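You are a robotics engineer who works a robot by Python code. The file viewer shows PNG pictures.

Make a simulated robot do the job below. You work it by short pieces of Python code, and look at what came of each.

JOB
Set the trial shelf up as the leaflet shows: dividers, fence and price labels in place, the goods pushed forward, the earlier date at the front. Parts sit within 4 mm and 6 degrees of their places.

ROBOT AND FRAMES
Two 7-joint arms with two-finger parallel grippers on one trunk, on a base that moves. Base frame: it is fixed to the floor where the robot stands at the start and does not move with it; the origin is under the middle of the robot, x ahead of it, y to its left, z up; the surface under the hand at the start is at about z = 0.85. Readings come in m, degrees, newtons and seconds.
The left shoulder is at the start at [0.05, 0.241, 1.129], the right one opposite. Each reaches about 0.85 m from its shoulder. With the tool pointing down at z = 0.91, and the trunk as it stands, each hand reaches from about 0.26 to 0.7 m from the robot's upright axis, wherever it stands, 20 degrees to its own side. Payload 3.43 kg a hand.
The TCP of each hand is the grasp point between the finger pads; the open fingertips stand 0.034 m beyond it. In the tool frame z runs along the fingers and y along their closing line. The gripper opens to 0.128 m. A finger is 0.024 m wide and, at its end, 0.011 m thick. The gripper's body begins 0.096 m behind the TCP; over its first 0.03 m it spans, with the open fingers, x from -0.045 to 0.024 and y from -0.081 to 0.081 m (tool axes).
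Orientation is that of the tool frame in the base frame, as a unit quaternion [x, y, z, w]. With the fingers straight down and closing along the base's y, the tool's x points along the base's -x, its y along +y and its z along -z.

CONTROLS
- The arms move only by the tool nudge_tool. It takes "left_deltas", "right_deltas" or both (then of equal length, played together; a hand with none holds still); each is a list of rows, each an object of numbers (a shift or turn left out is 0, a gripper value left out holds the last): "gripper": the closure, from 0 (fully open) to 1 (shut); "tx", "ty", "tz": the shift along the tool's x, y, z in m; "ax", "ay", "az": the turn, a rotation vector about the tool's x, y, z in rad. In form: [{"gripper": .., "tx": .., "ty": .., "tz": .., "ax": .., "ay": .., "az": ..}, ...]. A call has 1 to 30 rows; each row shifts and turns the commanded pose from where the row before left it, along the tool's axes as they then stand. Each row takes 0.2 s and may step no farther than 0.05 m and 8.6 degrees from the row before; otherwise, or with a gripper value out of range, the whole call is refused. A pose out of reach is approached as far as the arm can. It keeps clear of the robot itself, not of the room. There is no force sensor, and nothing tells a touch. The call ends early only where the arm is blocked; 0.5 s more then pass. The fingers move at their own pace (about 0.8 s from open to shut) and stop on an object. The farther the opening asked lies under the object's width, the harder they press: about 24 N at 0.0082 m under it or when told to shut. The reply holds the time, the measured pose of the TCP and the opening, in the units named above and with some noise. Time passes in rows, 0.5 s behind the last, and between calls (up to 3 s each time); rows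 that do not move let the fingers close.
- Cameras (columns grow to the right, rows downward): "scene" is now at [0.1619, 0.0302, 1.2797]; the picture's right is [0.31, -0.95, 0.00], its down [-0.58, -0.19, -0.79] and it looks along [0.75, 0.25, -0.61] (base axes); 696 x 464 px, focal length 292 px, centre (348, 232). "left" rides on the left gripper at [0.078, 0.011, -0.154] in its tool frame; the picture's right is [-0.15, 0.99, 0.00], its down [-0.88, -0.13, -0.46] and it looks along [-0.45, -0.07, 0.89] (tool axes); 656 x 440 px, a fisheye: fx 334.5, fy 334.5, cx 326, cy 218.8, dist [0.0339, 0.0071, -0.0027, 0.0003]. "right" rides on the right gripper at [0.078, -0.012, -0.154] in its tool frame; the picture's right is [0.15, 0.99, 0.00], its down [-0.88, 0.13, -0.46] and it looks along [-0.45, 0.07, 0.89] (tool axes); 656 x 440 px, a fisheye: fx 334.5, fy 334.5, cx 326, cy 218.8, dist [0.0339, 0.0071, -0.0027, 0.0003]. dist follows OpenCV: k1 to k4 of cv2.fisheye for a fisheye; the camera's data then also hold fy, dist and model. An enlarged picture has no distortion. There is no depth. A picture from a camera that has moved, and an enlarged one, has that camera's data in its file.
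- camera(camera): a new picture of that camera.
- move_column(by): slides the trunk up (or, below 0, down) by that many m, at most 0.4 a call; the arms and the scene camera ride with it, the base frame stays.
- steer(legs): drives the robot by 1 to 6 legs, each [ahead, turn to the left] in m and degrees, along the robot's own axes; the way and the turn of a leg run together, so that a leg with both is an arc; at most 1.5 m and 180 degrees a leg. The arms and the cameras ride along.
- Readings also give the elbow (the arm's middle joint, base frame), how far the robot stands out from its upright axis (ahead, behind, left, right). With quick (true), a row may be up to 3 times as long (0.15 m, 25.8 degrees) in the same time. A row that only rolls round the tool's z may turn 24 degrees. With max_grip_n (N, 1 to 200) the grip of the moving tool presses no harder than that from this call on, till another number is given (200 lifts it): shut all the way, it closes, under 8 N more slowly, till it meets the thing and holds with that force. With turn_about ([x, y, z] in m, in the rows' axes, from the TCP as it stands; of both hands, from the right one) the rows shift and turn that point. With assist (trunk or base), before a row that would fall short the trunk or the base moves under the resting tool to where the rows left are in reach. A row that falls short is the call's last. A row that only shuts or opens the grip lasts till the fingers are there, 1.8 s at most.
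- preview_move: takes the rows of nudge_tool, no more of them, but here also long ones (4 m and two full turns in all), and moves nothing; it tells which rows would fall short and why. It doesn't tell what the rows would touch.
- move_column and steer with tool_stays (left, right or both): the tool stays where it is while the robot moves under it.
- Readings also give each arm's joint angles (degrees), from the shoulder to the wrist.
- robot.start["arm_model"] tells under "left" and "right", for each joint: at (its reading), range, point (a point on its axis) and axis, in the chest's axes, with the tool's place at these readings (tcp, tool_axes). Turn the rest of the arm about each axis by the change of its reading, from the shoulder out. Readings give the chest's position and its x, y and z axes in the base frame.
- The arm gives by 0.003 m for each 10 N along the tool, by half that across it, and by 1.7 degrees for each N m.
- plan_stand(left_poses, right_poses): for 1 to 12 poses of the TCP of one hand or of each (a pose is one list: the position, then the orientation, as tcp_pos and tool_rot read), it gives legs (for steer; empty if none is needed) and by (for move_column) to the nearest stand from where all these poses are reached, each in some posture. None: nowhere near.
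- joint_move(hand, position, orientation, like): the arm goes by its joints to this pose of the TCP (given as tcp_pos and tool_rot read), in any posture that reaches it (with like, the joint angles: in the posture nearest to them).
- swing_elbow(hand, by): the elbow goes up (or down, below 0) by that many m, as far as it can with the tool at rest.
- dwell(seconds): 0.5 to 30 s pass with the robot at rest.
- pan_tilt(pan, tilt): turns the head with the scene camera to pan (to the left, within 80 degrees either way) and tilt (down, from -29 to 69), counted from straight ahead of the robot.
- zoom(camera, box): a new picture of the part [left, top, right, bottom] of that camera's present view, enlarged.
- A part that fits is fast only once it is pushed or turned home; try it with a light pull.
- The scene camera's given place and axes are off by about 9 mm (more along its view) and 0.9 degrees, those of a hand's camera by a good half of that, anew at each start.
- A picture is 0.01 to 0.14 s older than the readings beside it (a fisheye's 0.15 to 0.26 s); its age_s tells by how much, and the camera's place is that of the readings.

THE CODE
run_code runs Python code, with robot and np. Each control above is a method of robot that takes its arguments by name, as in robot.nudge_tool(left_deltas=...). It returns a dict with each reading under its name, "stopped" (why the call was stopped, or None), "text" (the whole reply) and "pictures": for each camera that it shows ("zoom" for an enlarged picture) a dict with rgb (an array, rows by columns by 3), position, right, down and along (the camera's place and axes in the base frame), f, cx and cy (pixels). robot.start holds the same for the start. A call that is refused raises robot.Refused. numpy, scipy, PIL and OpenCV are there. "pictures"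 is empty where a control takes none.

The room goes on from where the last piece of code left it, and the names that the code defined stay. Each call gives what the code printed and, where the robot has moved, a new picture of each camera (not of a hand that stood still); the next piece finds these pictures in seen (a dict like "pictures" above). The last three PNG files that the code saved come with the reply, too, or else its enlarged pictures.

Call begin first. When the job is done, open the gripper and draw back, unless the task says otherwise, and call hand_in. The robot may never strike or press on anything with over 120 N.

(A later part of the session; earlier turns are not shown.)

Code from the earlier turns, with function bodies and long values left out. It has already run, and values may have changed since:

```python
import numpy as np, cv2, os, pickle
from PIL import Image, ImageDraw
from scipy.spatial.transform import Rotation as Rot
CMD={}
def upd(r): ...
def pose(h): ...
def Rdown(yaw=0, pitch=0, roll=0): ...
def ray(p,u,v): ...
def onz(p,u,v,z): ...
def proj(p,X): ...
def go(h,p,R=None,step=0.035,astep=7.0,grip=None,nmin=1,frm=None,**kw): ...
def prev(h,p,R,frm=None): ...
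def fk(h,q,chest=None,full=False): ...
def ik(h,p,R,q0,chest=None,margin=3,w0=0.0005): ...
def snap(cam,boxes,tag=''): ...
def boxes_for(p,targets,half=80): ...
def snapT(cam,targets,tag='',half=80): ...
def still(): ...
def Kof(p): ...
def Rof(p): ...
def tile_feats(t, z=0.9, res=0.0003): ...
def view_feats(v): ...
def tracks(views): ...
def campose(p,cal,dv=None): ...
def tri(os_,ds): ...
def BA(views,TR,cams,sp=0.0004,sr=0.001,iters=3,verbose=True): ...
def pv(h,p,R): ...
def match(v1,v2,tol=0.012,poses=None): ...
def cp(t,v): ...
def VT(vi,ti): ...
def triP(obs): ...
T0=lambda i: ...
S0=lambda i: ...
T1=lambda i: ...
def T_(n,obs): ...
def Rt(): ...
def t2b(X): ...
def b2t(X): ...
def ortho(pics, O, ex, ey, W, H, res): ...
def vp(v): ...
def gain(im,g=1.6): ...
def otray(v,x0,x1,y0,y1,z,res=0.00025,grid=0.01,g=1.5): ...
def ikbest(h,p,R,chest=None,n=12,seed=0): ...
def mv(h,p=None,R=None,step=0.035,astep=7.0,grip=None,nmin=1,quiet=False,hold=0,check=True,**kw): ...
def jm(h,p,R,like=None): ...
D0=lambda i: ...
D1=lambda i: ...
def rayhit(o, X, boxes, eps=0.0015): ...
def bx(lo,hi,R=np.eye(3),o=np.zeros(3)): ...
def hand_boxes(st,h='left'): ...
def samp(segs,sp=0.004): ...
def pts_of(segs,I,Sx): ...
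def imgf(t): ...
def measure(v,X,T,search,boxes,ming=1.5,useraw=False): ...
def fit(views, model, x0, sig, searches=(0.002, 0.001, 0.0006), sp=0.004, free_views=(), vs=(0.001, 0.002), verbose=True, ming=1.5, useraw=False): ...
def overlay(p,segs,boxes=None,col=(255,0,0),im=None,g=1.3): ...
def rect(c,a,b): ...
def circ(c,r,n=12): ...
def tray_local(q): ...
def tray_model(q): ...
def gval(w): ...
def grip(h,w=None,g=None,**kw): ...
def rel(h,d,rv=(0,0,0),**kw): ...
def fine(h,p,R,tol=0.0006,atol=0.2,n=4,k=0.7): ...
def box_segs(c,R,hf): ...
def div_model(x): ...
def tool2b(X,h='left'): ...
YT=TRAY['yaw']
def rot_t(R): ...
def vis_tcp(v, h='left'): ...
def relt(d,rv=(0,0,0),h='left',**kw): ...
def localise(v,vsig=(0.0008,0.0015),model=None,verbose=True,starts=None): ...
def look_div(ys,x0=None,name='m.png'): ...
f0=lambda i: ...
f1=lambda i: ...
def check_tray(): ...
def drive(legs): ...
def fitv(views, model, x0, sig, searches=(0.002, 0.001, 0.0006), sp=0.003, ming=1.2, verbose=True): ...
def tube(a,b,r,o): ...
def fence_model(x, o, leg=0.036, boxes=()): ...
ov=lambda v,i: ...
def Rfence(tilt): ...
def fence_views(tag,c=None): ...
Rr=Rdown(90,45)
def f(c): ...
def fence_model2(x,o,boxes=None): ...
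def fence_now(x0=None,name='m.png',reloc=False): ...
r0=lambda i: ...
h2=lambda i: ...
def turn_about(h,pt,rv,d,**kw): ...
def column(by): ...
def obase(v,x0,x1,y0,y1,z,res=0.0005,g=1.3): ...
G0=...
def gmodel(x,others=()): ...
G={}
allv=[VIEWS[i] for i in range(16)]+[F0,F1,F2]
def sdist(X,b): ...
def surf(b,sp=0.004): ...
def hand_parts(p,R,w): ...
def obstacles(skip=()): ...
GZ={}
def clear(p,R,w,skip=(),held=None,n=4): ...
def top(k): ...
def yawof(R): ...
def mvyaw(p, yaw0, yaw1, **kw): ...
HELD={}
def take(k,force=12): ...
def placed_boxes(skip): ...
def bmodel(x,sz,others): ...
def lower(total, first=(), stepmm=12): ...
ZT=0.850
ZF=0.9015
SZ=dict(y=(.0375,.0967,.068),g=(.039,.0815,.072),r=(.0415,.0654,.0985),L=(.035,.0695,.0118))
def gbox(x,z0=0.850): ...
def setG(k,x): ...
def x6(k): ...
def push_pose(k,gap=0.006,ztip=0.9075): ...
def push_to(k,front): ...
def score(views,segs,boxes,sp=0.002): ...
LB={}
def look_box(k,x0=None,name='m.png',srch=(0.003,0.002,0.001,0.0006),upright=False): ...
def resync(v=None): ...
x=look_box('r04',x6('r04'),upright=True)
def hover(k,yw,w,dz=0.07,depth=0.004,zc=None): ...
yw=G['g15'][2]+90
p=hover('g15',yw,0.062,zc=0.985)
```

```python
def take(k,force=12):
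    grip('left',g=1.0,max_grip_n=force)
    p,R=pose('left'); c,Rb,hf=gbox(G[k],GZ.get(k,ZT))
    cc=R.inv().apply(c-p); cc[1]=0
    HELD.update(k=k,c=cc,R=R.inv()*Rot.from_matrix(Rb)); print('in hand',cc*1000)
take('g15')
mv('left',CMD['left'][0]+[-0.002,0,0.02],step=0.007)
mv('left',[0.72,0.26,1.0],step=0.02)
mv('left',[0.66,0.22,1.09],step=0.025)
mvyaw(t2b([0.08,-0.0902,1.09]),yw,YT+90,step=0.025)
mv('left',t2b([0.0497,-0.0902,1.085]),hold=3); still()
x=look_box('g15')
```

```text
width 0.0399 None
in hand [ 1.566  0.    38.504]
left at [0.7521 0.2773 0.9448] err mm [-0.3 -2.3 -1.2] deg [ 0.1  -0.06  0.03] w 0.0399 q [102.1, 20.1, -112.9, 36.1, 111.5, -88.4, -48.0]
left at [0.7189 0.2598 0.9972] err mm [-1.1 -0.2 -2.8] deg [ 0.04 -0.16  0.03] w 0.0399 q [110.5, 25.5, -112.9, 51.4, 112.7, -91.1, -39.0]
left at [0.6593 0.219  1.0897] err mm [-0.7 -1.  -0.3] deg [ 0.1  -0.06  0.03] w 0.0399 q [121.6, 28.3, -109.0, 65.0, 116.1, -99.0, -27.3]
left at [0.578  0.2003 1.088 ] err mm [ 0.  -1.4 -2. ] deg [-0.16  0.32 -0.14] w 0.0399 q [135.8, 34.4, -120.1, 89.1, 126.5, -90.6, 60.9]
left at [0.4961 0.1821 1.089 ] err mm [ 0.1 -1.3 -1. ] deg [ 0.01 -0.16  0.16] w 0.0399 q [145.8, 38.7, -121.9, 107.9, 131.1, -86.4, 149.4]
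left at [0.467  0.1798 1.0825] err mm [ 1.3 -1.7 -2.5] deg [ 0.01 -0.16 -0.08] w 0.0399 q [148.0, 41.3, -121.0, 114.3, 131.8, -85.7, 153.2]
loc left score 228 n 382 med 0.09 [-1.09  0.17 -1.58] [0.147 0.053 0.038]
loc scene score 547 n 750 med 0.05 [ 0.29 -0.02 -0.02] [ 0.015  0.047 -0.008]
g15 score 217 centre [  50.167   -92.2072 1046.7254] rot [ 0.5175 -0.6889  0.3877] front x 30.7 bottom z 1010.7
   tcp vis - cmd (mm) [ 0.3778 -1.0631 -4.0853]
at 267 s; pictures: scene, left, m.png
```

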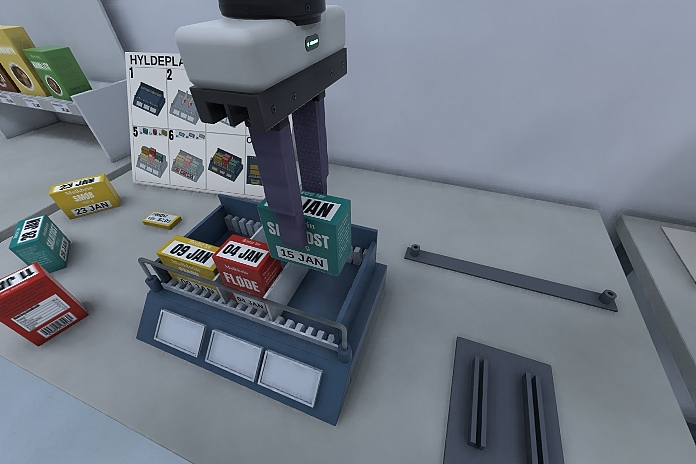

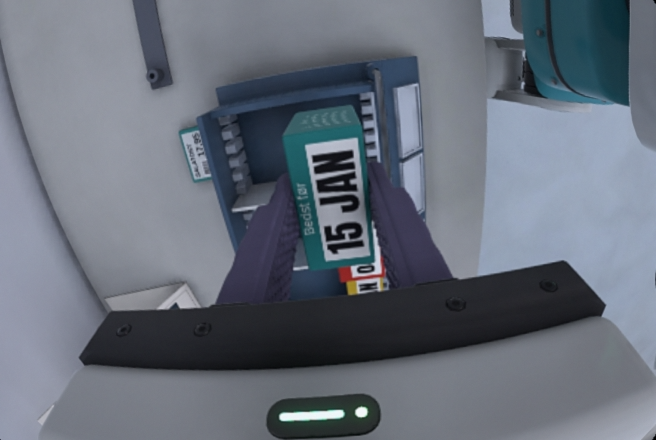

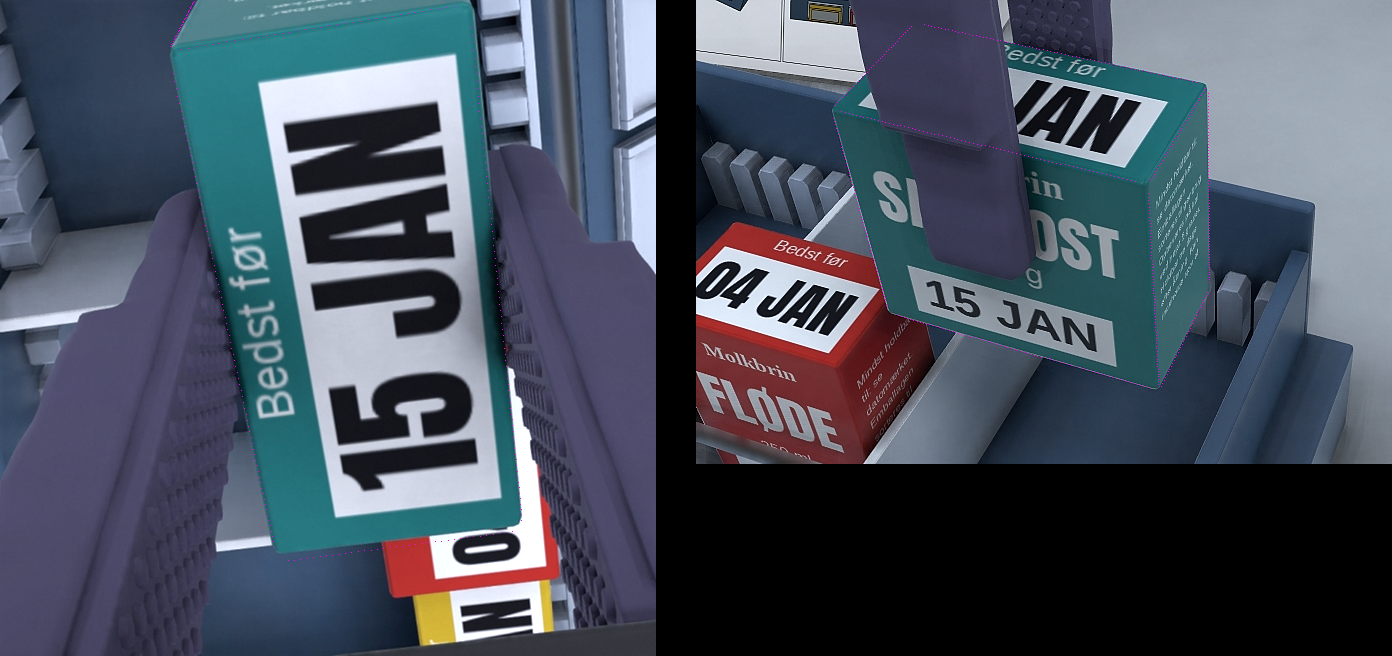

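```python
SZ['g']=(.0392,.0815,.071); SZ['r']=(.0415,.0658,.0975)
for k in G: G[k][3:]=SZ[k[0]]
relt([0,2.2,-5],quiet=True)
relt([0,0,-36],step=0.008,hold=3); still()
x=look_box('g15')
```

```text
left at [0.4663 0.1825 1.0428] err mm [ 0.7 -1.1 -1.2] deg [ 0.01 -0.16 -0.08] w 0.0399 q [145.4, 42.2, -124.0, 119.2, 127.6, -79.9, 155.0]
loc left score 220 n 364 med 0.09 [-0.89 -0.22 -0.64] [0.02  0.082 0.025]
loc scene score 536 n 741 med 0.05 [ 0.31  0.1  -0.02] [ 0.     0.049 -0.008]
g15 score 229 centre [  48.9643  -90.5935 1006.6549] rot [ 0.3163 -0.0062  0.1442] front x 29.4 bottom z 971.2
   tcp vis - cmd (mm) [-0.4455 -1.3055 -1.7154]
at 270 s; pictures: scene, left, m.png
```

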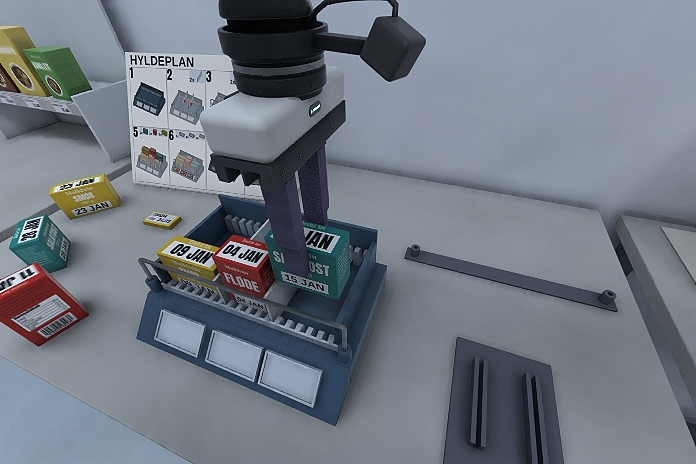

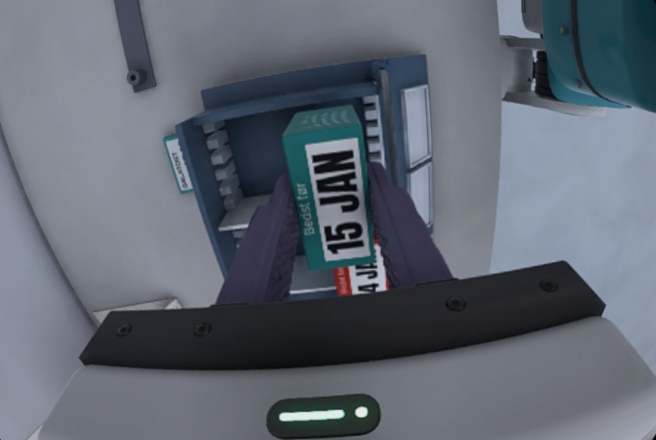

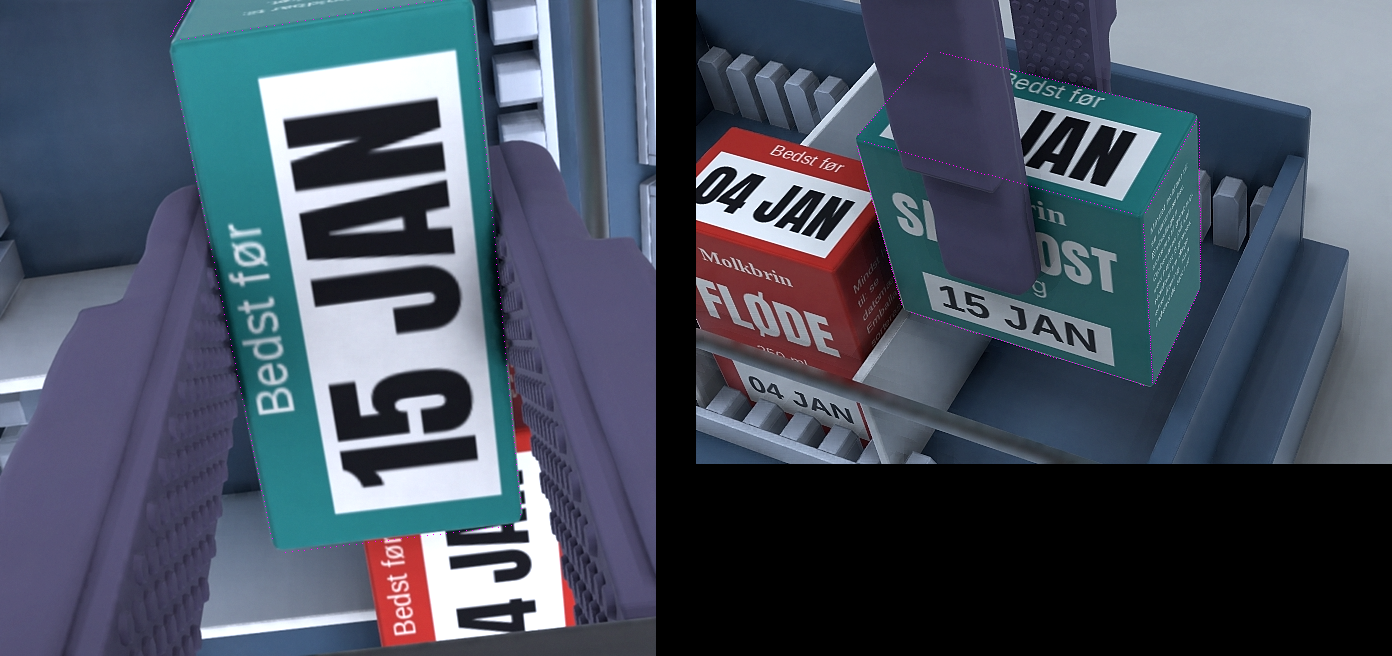

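```python
relt([0.7,0.3,0],quiet=True)
ok=lower(66); ok=ok and lower(5,stepmm=2.5)
still(); x=look_box('g15'); setG('g15',x)
if abs(x[2]-SZ['g'][2]/2-ZF)<0.0018:
    grip('left',0.0475)
    relt([0,0,60],step=0.012)
    grip('left',g=0.0)
    relt([0,0,20]); 
    drive([[-0.11,0]])
    pp=push_pose('g15'); print(clear(pp,CMD['left'][1],0.128,n=6))
    mv('left',np.r_[pp[:2],CMD['left'][0][2]],Rdown(YT+90),hold=2)
```

```text
down 12 lag -0.2; down 24 lag -0.5; down 36 lag -0.7; down 48 lag -0.9; down 60 lag 0.2; down 66 lag -0.8; 
down 2 lag 1.6; down 5 lag 3.9; 
loc left score 207 n 346 med 0.10 [ 0.76 -0.15 -0.04] [0.124 0.036 0.188]
loc scene score 515 n 708 med 0.04 [ 0.5   0.08 -0.  ] [ 0.009  0.074 -0.005]
g15 score 153 centre [ 52.7083 -88.9557 934.3601] rot [ 0.9617 -0.937   0.147 ] front x 33.1 bottom z 898.9
   tcp vis - cmd (mm) [ 0.1357 -1.4861  2.2268]
at 276 s; pictures: scene, left, m.png
```

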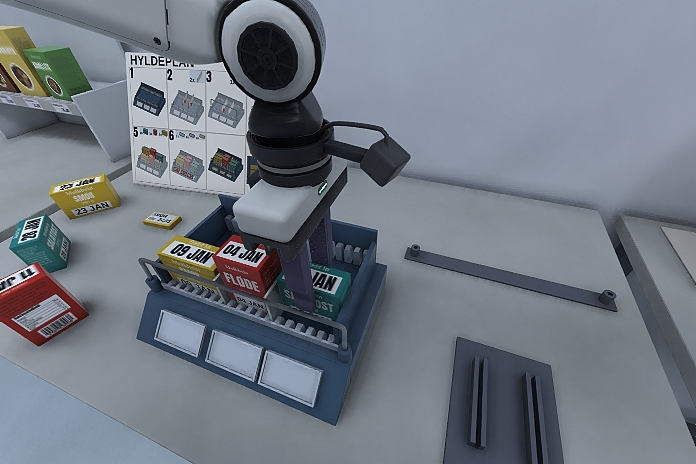

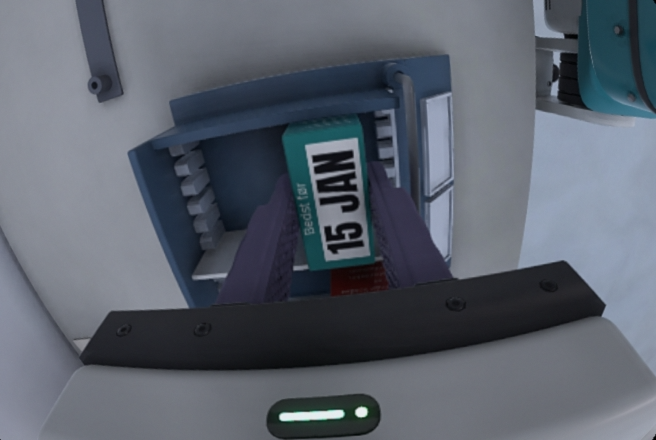

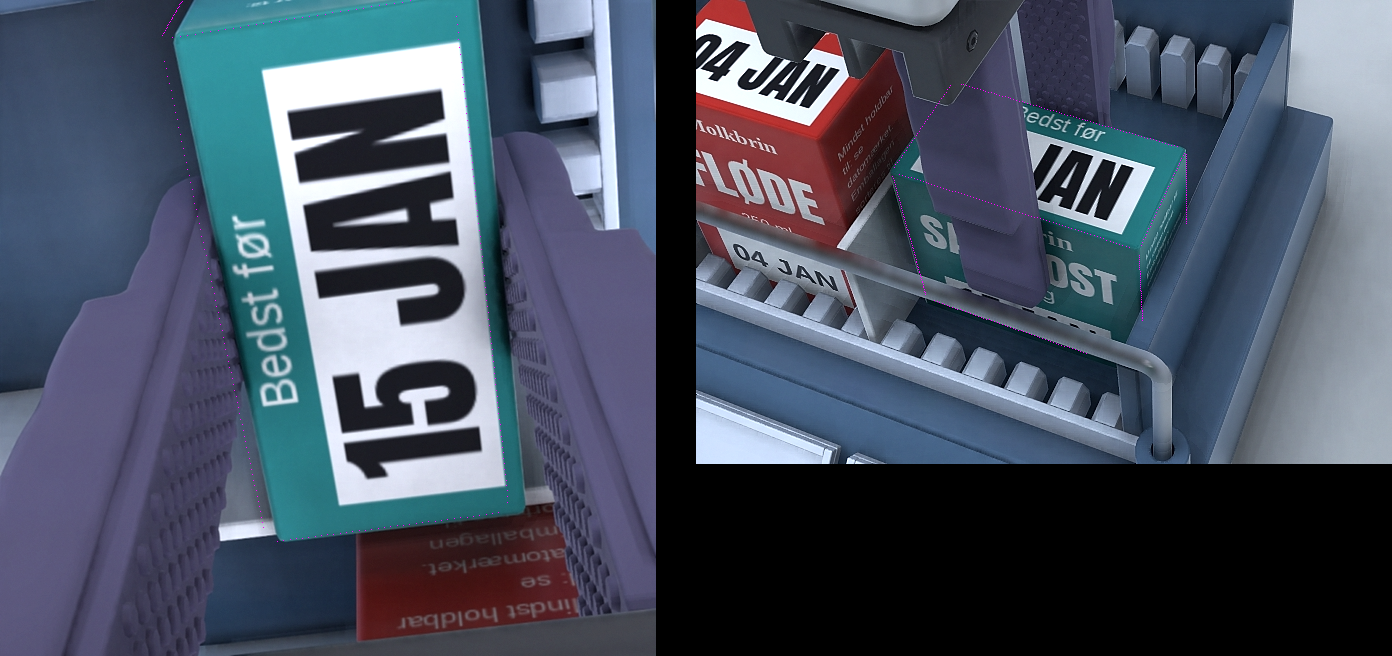

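```python
LAB={}
def labsegs(c,R,hf,lab):
    x0,x1,hw=lab; return rect(c+R@np.array([(x0+x1)/2,0,hf[2]]),R@np.array([(x1-x0)/2,0,0]),R@np.array([0,hw,0]))
for t,k,l0 in(('y','y09',(-.0165,.0065,.039)),('g','g28',(-.0172,.0065,.036)),('r','r11',(-.018,.007,.029))):
    g0=np.array(G0[k][:3]) if k=='y09' else G[k][:3]
    def m(x):
        c,R,hf=gbox(np.r_[x[:3],x[6:9]]); return box_segs(c,R,hf)+labsegs(c,R,hf,x[3:6]),[(c,R,hf-0.0002)]
    x=fit(allv,m,np.r_[g0,l0,SZ[t]],[.001,.001,1,.002,.002,.003,.0003,.0005,.0005],searches=(0.0025,0.0015,0.001,0.0006),verbose=True)
    print(t,x[:3],x[3:]*1000); LAB[t]=x[3:6]; SZ[t]=tuple(x[6:9])
def bmodel(x,sz,others):
    R=Rot.from_euler('xyz',x[3:6]).as_matrix();hf=np.array(sz)/2;c=np.array(x[:3])
    t=min('ygr',key=lambda t:abs(SZ[t][1]-sz[1]))
    return box_segs(c,R,hf)+labsegs(c,R,hf,LAB[t]),[(c,R,hf-0.0002)]+others
for k in G: G[k][3:]=SZ[k[0]]
relt([0,0,3.5],quiet=True); still()
x=look_box('g15'); setG('g15',x)
```

```text
fit: [(187, 0.43), (136, 0.19), (173, 0.09), (178, 0.13), (154, 0.14), (160, 0.18), (147, 0.18), (158, 0.1), (123, 0.2), (177, 0.13), (81, 0.15), (130, 0.17), (171, 0.32), (160, 0.17), 0, (141, 0.25), (31, 0.2), 0, 0]
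y [   0.444     0.5347 -108.0185] [-16.3835   6.0233  41.0549  37.297   96.4167  68.7965]
fit: [(160, 0.22), (161, 0.11), (165, 0.09), (58, 0.08), (25, 0.09), (137, 0.11), 0, (162, 0.23), (150, 0.19), (167, 0.09), (101, 0.08), (146, 0.16), (159, 0.15), (168, 0.23), 0, (156, 0.16), 0, 0, 0]
g [  0.3915   0.7117 145.6164] [-16.9051   6.0403  34.8502  39.4802  80.4123  72.7121]
fit: [(181, 0.27), (133, 0.1), (98, 0.05), (127, 0.09), (121, 0.1), (119, 0.09), (154, 0.18), (74, 0.08), (91, 0.19), (151, 0.1), (87, 0.11), (174, 0.15), (148, 0.11), (181, 0.14), 0, (144, 0.11), 0, 0, 0]
r [   0.3109    0.5541 -102.9944] [-17.8329   9.3697  28.0948  40.6508  65.3781  99.3118]
loc left score 205 n 339 med 0.09 [-0.28  0.44 -0.74] [ 0.018  0.088 -0.021]
loc scene score 514 n 706 med 0.04 [0.5  0.09 0.02] [ 0.003  0.076 -0.004]
g15 score 186 centre [ 50.3221 -90.5221 938.5443] rot [ 1.0371 -0.8597 -0.0088] front x 30.6 bottom z 902.2
   tcp vis - cmd (mm) [-1.3642 -0.9003 -1.6243]
at 277 s; pictures: scene, m.png
```

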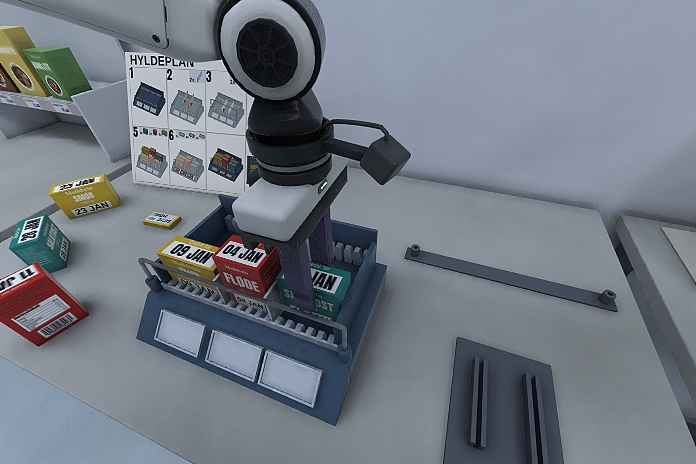

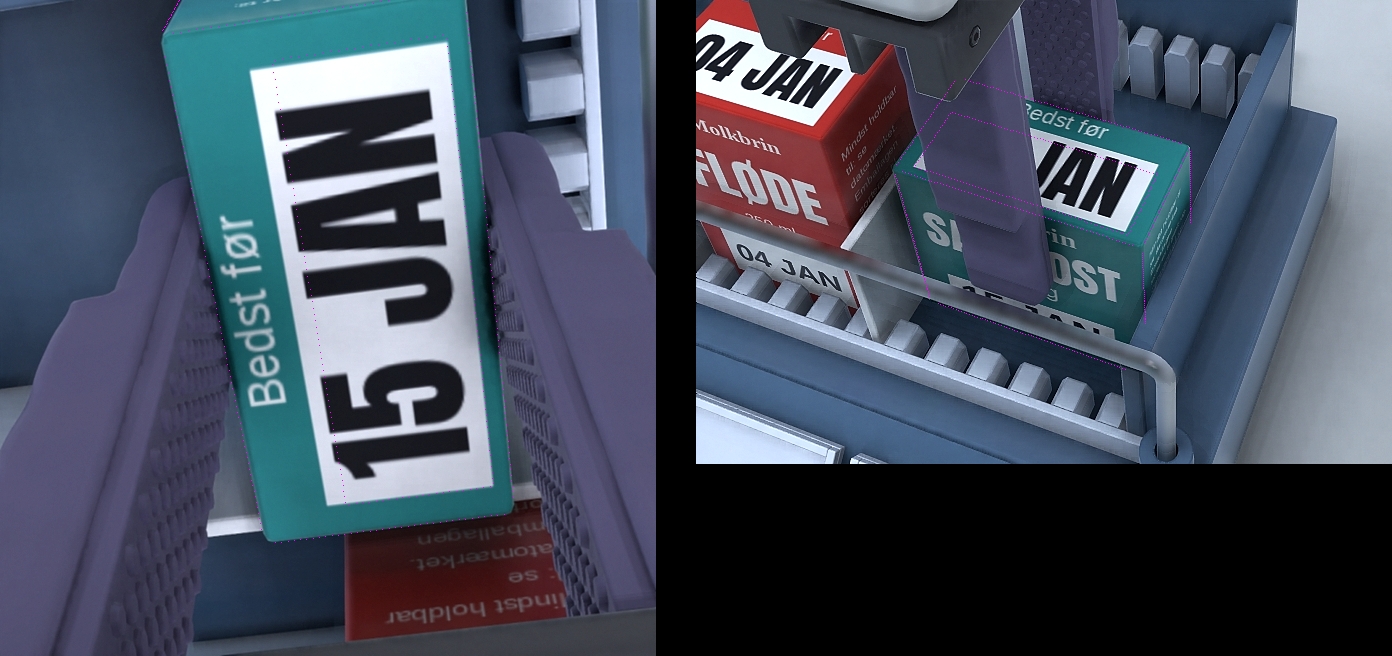

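```python
for t,k,l0 in(('y','y09',(-.0164,.0085,.041)),('g','g28',(-.0169,.0089,.0349))):
    g0=np.array([.444,.5347,-108.0]) if k=='y09' else G[k][:3]
    def m(x):
        c,R,hf=gbox(np.r_[x[:3],x[6:9]]); return box_segs(c,R,hf)+labsegs(c,R,hf,x[3:6]),[(c,R,hf-0.0002)]
    x=fit(allv,m,np.r_[g0,l0,SZ[t]],[.001,.001,1,.001,.001,.001,.0003,.0005,.0005],searches=(0.001,0.0007,0.0006),verbose=False)
    print(t,x[:3],x[3:]*1000); LAB[t]=x[3:6]; SZ[t]=tuple(x[6:9])
for k in G: G[k][3:]=SZ[k[0]]
grip('left',0.0475)
relt([0,0,60],step=0.012)
grip('left',g=0.0)
relt([0,0,20])
drive([[-0.11,0]])
pp=push_pose('g15'); print(clear(pp,CMD['left'][1],0.128,n=6))
mv('left',np.r_[pp[:2],CMD['left'][0][2]],Rdown(YT+90),hold=2); still()
x=look_box('g15',x6('g15'),upright=True); setG('g15',x)
```

```text
y [   0.444     0.5347 -108.0473] [-16.2912   8.5875  41.0207  37.1272  96.3532  69.0975]
g [  0.3914   0.7116 145.5708] [-16.9359   9.2585  34.8321  39.4604  80.2509  72.9033]
width 0.0499 None
left at [0.4645 0.1817 1.0364] err mm [-1.8 -2.3 -0.1] deg [ 0.01 -0.32 -0.16] w 0.0477 q [144.9, 42.2, -124.6, 120.0, 126.6, -78.6, 155.4]
width 0.1281 None
left at [0.465  0.1818 1.0533] err mm [-1.3 -2.2 -3.2] deg [ 0.01 -0.32 -0.16] w 0.1281 q [146.2, 42.3, -123.1, 118.3, 128.6, -81.3, 154.6]
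None time_s: 282.9 [0.0007, -0.0003, 0.2] [-0.001, 0.0007, 1.1292]
[(6.0, 'tip-1', 'plat'), (6.4, 'fing-1', 'g15'), (6.4, 'tip-1', 'g15'), (29.2, 'fing-1', 'd2'), (29.4, 'fing-1', 'wallR'), (31.2, 'tip-1', 'd2')]
left at [0.4274 0.1775 1.055 ] err mm [-1.3 -1.3 -0.7] deg [-0.17  0.16  0.08] w 0.1281 q [137.6, 35.2, -122.3, 101.3, 126.6, -83.1, 146.4]
loc left score 300 n 510 med 0.09 [ 0.15 -0.1  -0.69] [-0.008  0.078  0.069]
loc scene score 521 n 779 med 0.06 [-0.08  0.16  0.14] [-0.019  0.024 -0.027]
g15 score 354 centre [ 48.7467 -90.8889 937.4247] rot [-0.0332 -0.2151 -0.0995] front x 29.0 bottom z 901.0
   tcp vis - cmd (mm) [-1.4416 -1.2851 -1.5395]
at 285 s; pictures: scene, right, left, m.png
```

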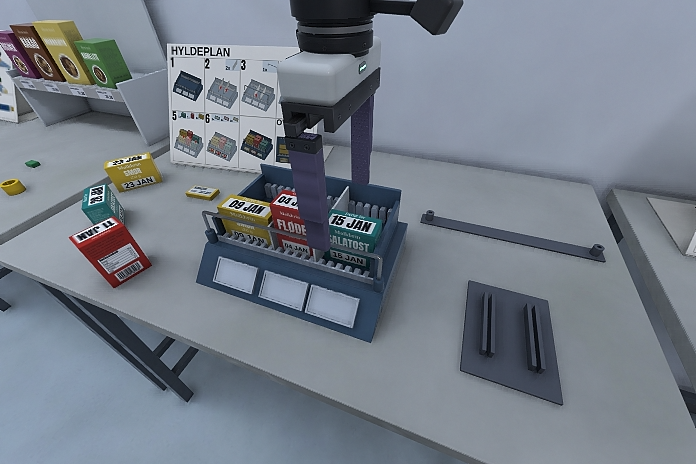

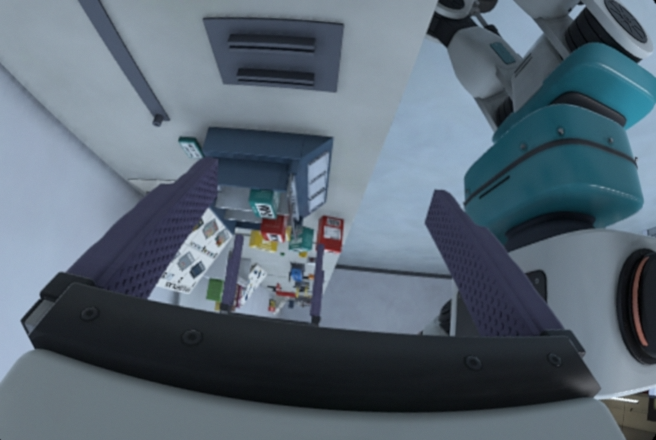

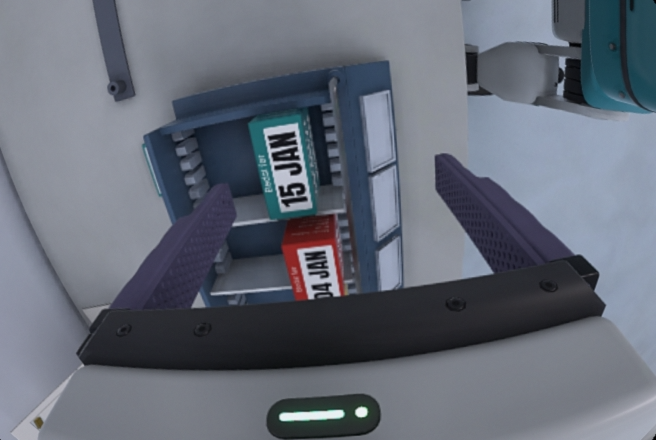

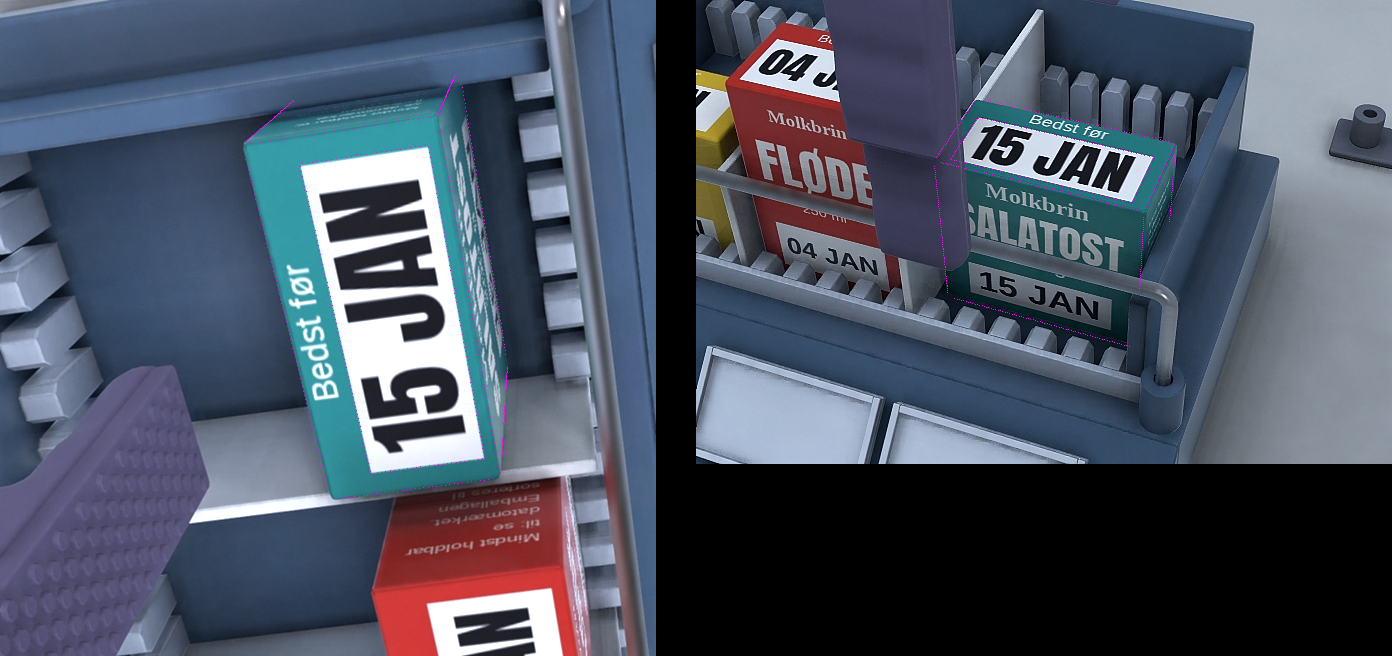

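```python
CMD['left']=(CMD['left'][0]+[-0.0014,-0.0013,-0.001],CMD['left'][1])
def push_to(k,front,over=0.0008):
    ct=b2t(CMD['left'][0]); goal=front+G[k][3]+0.0008-0.064-over
    d=(goal-ct[0])*1000
    relt([d+4,0,0],step=0.003); relt([-4,0,0],step=0.001,hold=1)
    relt([5,0,0],step=0.003,hold=2,quiet=True); still()
    x0=x6(k); c=b2t(x0[:3]); c[0]=front+G[k][3]/2+0.0004; x0[:3]=t2b(c); x0[5]=np.radians(YT)
    x=look_box(k,x0,upright=True); setG(k,x); return x
pp=push_pose('g15')
mv('left',np.r_[pp[:2],1.02]); mv('left',pp,step=0.012,hold=1)
x=push_to('g15',0.016)
```

```text
left at [0.4286 0.1781 1.0189] err mm [ 1.5 -0.2 -1.1] deg [-0.16 -0.01  0.08] w 0.1281 q [135.5, 35.6, -125.0, 104.6, 123.9, -77.9, 147.7]
left at [0.4274 0.1759 0.9407] err mm [ 0.3 -2.4 -0.8] deg [-0.17  0.16  0.08] w 0.1281 q [128.6, 34.8, -129.6, 109.0, 116.4, -67.7, 151.6]
left at [0.4126 0.1759 0.9415] err mm [ 1.  -1.4  0. ] deg [-0.24 -0.09  0.08] w 0.1281 q [129.9, 35.9, -129.6, 112.7, 115.7, -67.2, 154.0]
left at [0.4084 0.1753 0.9417] err mm [ 0.7 -1.8  0.2] deg [-0.16 -0.01  0.08] w 0.1281 q [130.1, 36.1, -129.6, 113.4, 115.6, -67.2, 154.5]
loc left score 234 n 335 med 0.06 [-0.12 -0.   -0.35] [-0.056 -0.062  0.101]
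loc scene score 384 n 586 med 0.06 [0.39 0.16 0.11] [-0.011  0.065 -0.015]
g15 score 208 centre [ 35.7094 -91.4276 937.3201] rot [ 0.0726  0.0782 -0.3989] front x 16.0 bottom z 900.9
   tcp vis - cmd (mm) [ 0.985  -2.9309 -1.0138]
at 292 s; pictures: scene, left, m.png
```

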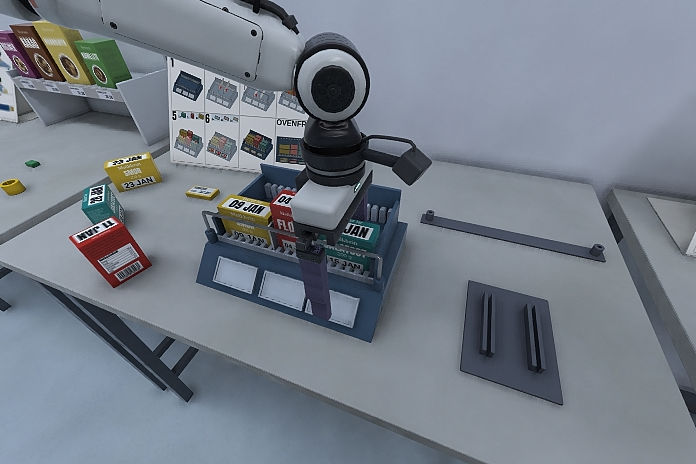

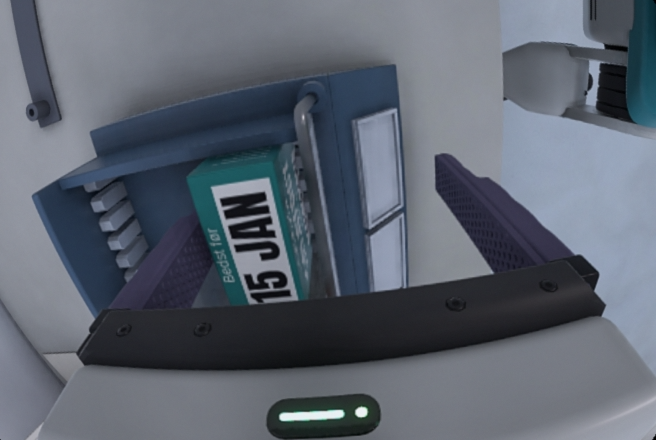

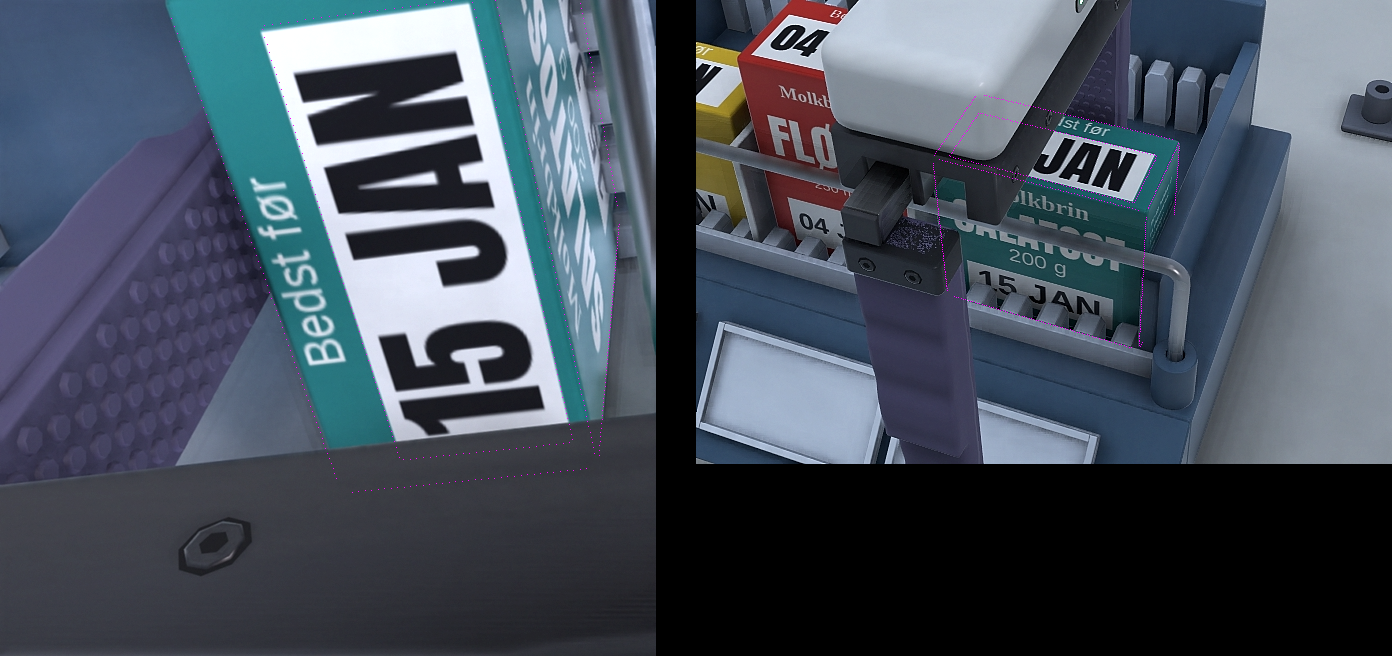

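```python
relt([3,0,0],quiet=True)
relt([0,0,125],step=0.02)
mvyaw([0.40,0.25,1.11],YT+90,0)
for p in ([0.33,-0.33,1.13],[0.35,-0.28,1.12]):
    s=pv('right',p,Rr); print(s)
    if 'every row' in s: mv('right',p,Rr); break
r=drive([[-0.25,0],[0,45],[0.283,0],[0,-45]]); print(r['text'])
```

```text
left at [0.4166 0.1755 1.0662] err mm [ 1.  -2.1 -0.3] deg [ 0.01 -0.16 -0.08] w 0.1281 q [140.4, 35.6, -122.4, 102.9, 128.4, -83.8, 147.1]
left at [0.4001 0.2492 1.1099] err mm [ 0.1 -0.8 -0.1] deg [ 0.11 -0.11 -0.34] w 0.1281 q [135.5, 49.9, -107.9, 102.5, 121.6, -101.4, 50.9]
every row is in reach
right at [ 0.333  -0.3286  1.1282] err mm [ 3.   1.4 -1.8] deg [0.26 0.12 0.14] w 0.1278 q [80.3, 86.6, -47.9, 101.4, 140.6, -101.6, -56.2]
None time_s: 306.1 [-0.0466, 0.1999, 0.1] [-0.0465, 0.2008, 1.1277]
time_s: 306.1
left_tcp_pos: [0.3519, 0.4515, 1.111]
left_tool_rot: [-0.001, 1.0, 0.0, 0.001]
left_grip_width: 0.1281
left_joint angles: [135.4, 49.9, -107.8, 102.5, 121.5, -101.3, 51.2]
left_elbow: [0.1556, 0.6676, 1.2757]
right_tcp_pos: [0.2883, -0.1253, 1.1282]
right_tool_rot: [0.655, -0.651, -0.274, -0.27]
right_grip_width: 0.1278
right_joint angles: [80.2, 86.5, -47.8, 101.6, 140.5, -101.6, -56.1]
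right_elbow: [0.0403, -0.348, 1.1365]
trunk travel left (down, up): [-0.299, 0.102]
robot x, y, heading: [-0.0466, 0.2, 0.1]
stands out: [0.449, 0.28, 0.535, 0.605]
chest position: [-0.0465, 0.201, 1.1277]
chest axes: [[1.0, 0.004, 0.0], [-0.004, 1.0, -0.0002], [0.0, 0.0002, 1.0]]
head pan, tilt: [24.9, 42.1]
at 307 s; pictures: scene, right, left
```

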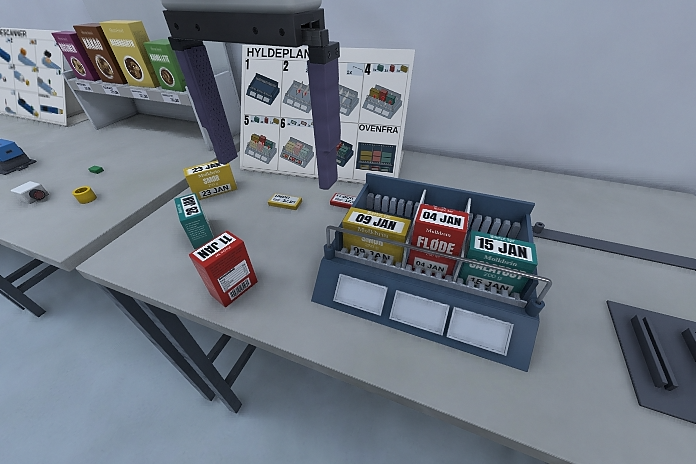

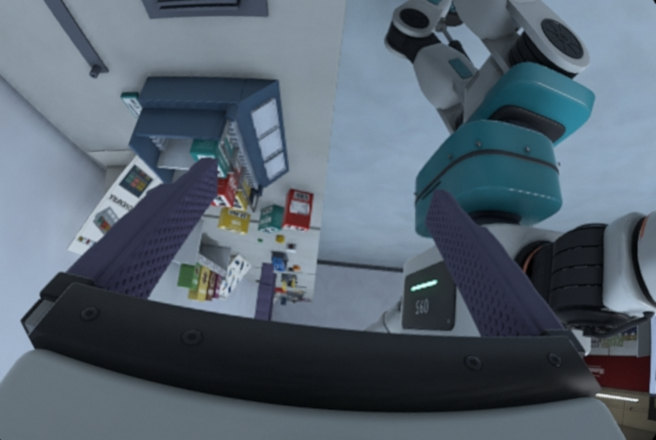

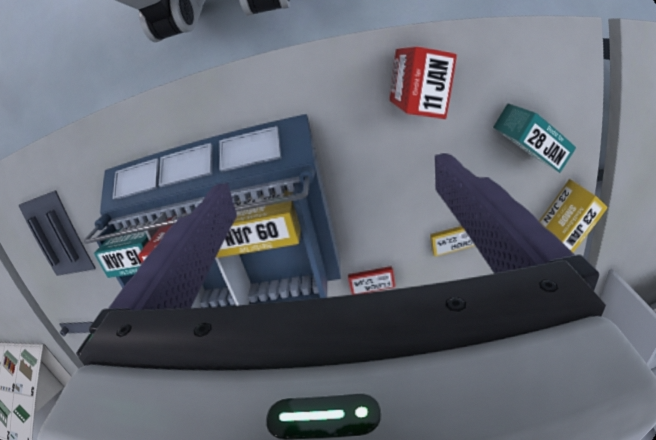

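```python
upd(robot.pan_tilt(pan=5,tilt=42))
mv('left',[0.34,0.52,1.07],Rdown(-50))
p=hover('r11',G['r11'][2],0.086,zc=1.03)
print(clear(p+[0,0,0.005],CMD['left'][1],0.086,skip=['r11']))
mv('left',p+[0,0,0.005],step=0.015,hold=1)
```

```text
left at [0.34   0.5201 1.0677] err mm [ 0.   0.1 -2.3] deg [-0.2  -0.16 -0.05] w 0.1281 q [128.9, 63.8, -104.1, 108.3, 112.9, -104.4, -5.1]
left at [0.312  0.5518 1.0282] err mm [ 1.1 -2.5 -1.8] deg [ 0.05 -0.25 -0.48] w 0.0877 q [125.3, 74.3, -102.5, 116.1, 108.0, -104.8, -60.3]
width 0.0906 None
fit: [(69, 0.04)]
seen offset [-0.0134  0.0858  0.1021]
[(74.3, 'tip+1', 'table'), (74.3, 'tip-1', 'table'), (103.8, 'fing+1', 'sL'), (109.4, 'fing+1', 'bar')]
left at [0.312  0.5541 0.9543] err mm [ 1.1 -0.2 -4. ] deg [ 0.05 -0.25 -0.16] w 0.0858 q [116.8, 77.9, -106.7, 121.1, 99.5, -95.1, -60.5]
at 315 s; pictures: scene, left, m.png
```

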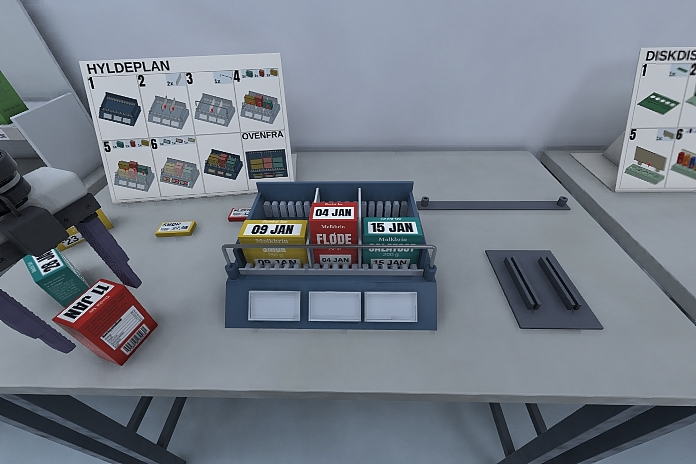

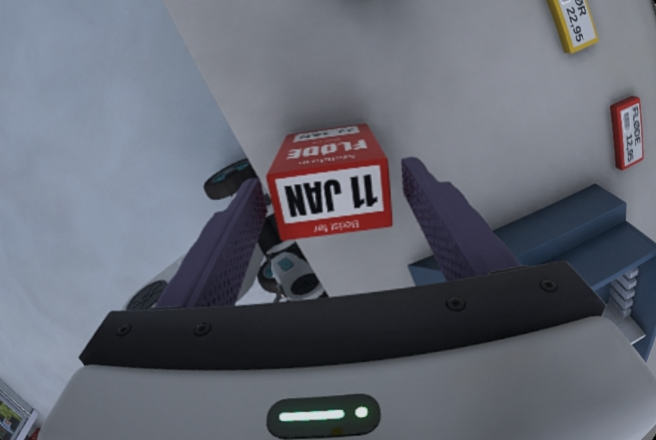

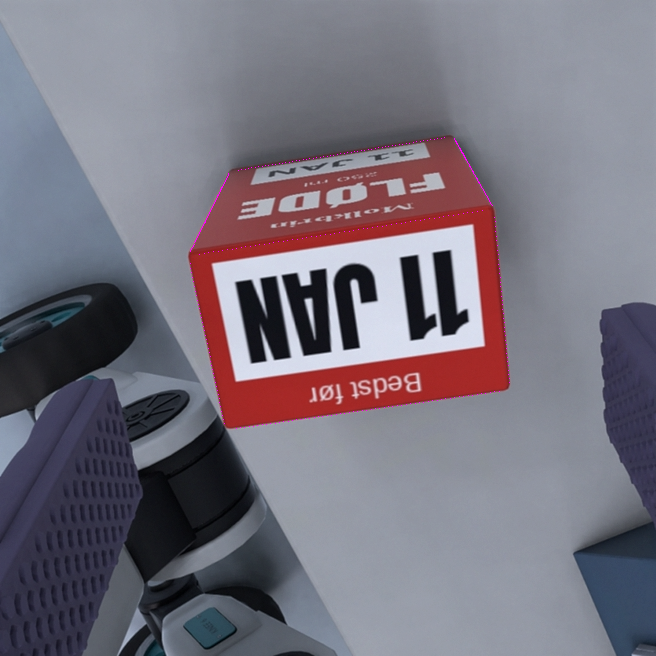

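```python
CMD['left']=(CMD['left'][0]+[0.0007,-0.0008,-0.0025],CMD['left'][1])
take('r11')
mv('left',CMD['left'][0]+[0,0,0.02],step=0.007)
mv('left',[0.33,0.55,1.09],step=0.025)
mvyaw(t2b([0.095,0.15,1.093]),G['r11'][2],YT,step=0.025)
mv('left',t2b([0.095,-0.0075,1.093]),step=0.025)
mv('left',t2b([0.087,-0.0075,1.08]),hold=3); still()
x=look_box('r11')
```

```text
width 0.0658 None
in hand [-0.2133  0.     54.8399]
left at [0.3131 0.5532 0.9761] err mm [ 1.5 -0.3  0.3] deg [ 0.05 -0.25 -0.16] w 0.0658 q [118.4, 77.1, -104.6, 120.0, 101.8, -98.0, -60.4]
left at [0.3298 0.5518 1.0916] err mm [-0.2  1.8  1.6] deg [ 0.05 -0.25 -0.16] w 0.0658 q [128.3, 67.3, -98.5, 106.1, 112.2, -111.3, -61.5]
left at [0.4962 0.4245 1.0953] err mm [0.5 0.5 2.3] deg [ 0.12 -0.11  0.14] w 0.0658 q [123.3, 28.4, -110.9, 65.9, 117.8, -98.5, 37.6]
left at [0.5047 0.266  1.093 ] err mm [-1.  -0.9  0. ] deg [ 0.23 -0.11 -0.1 ] w 0.0658 q [119.1, 5.1, -107.0, 49.9, 120.7, -98.6, 46.1]
left at [0.4981 0.2661 1.0806] err mm [ 0.4 -0.3  0.6] deg [ 0.12 -0.11 -0.1 ] w 0.0658 q [118.9, 7.4, -106.8, 55.5, 120.4, -96.5, 48.9]
loc left score 430 n 581 med 0.06 [ 1.19  0.17 -0.36] [-0.03   0.07   0.033]
loc scene score 496 n 849 med 0.10 [-0.4   0.06 -0.6 ] [ 0.001 -0.072 -0.025]
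r11 score 409 centre [  86.5322   -8.583  1024.9731] rot [-0.3845 -0.0226 -0.0707] front x 66.2 bottom z 975.3
   tcp vis - cmd (mm) [ 1.396  -0.1211  0.1457]
at 325 s; pictures: scene, left, m.png
```

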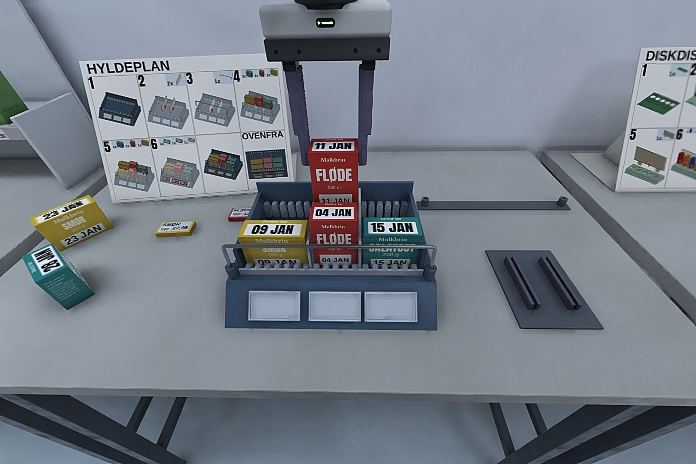

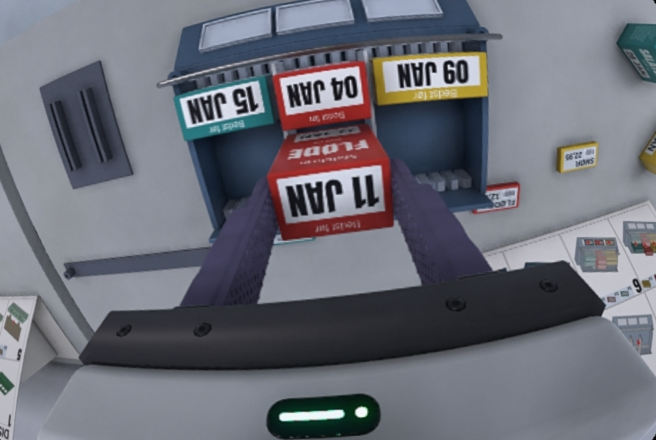

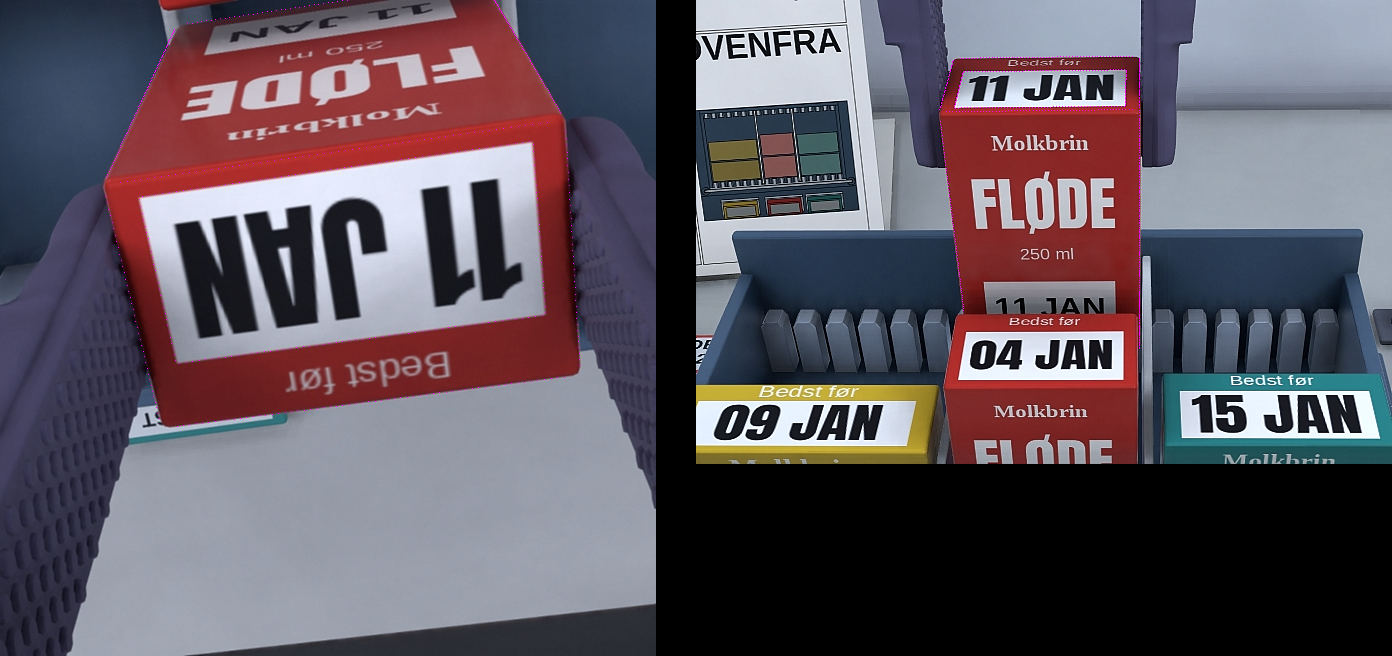

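```python
relt([-2,1.2,0],quiet=True)
ok=lower(70)
relt([-4.3,0,0],step=0.002,hold=2); still()
x=look_box('r11')
```

```text
down 12 lag -0.1; down 24 lag -0.1; down 36 lag -0.4; down 48 lag -1.9; down 60 lag -0.6; down 70 lag -1.7; 
left at [0.4922 0.2669 1.0102] err mm [ 0.9 -0.3  0.2] deg [ 0.   -0.11 -0.1 ] w 0.0658 q [114.9, 11.0, -110.2, 66.2, 118.2, -87.2, 53.4]
loc left score 343 n 515 med 0.08 [1.19 0.2  0.22] [-0.023 -0.002 -0.033]
loc scene score 477 n 840 med 0.10 [-0.41 -0.13 -0.68] [ 0.023 -0.078 -0.014]
r11 score 279 centre [ 80.3501  -7.8269 954.7115] rot [-0.9756  0.0913 -0.3144] front x 60.0 bottom z 905.1
   tcp vis - cmd (mm) [ 2.1635 -0.0617  0.6247]
at 333 s; pictures: scene, left, m.png
```

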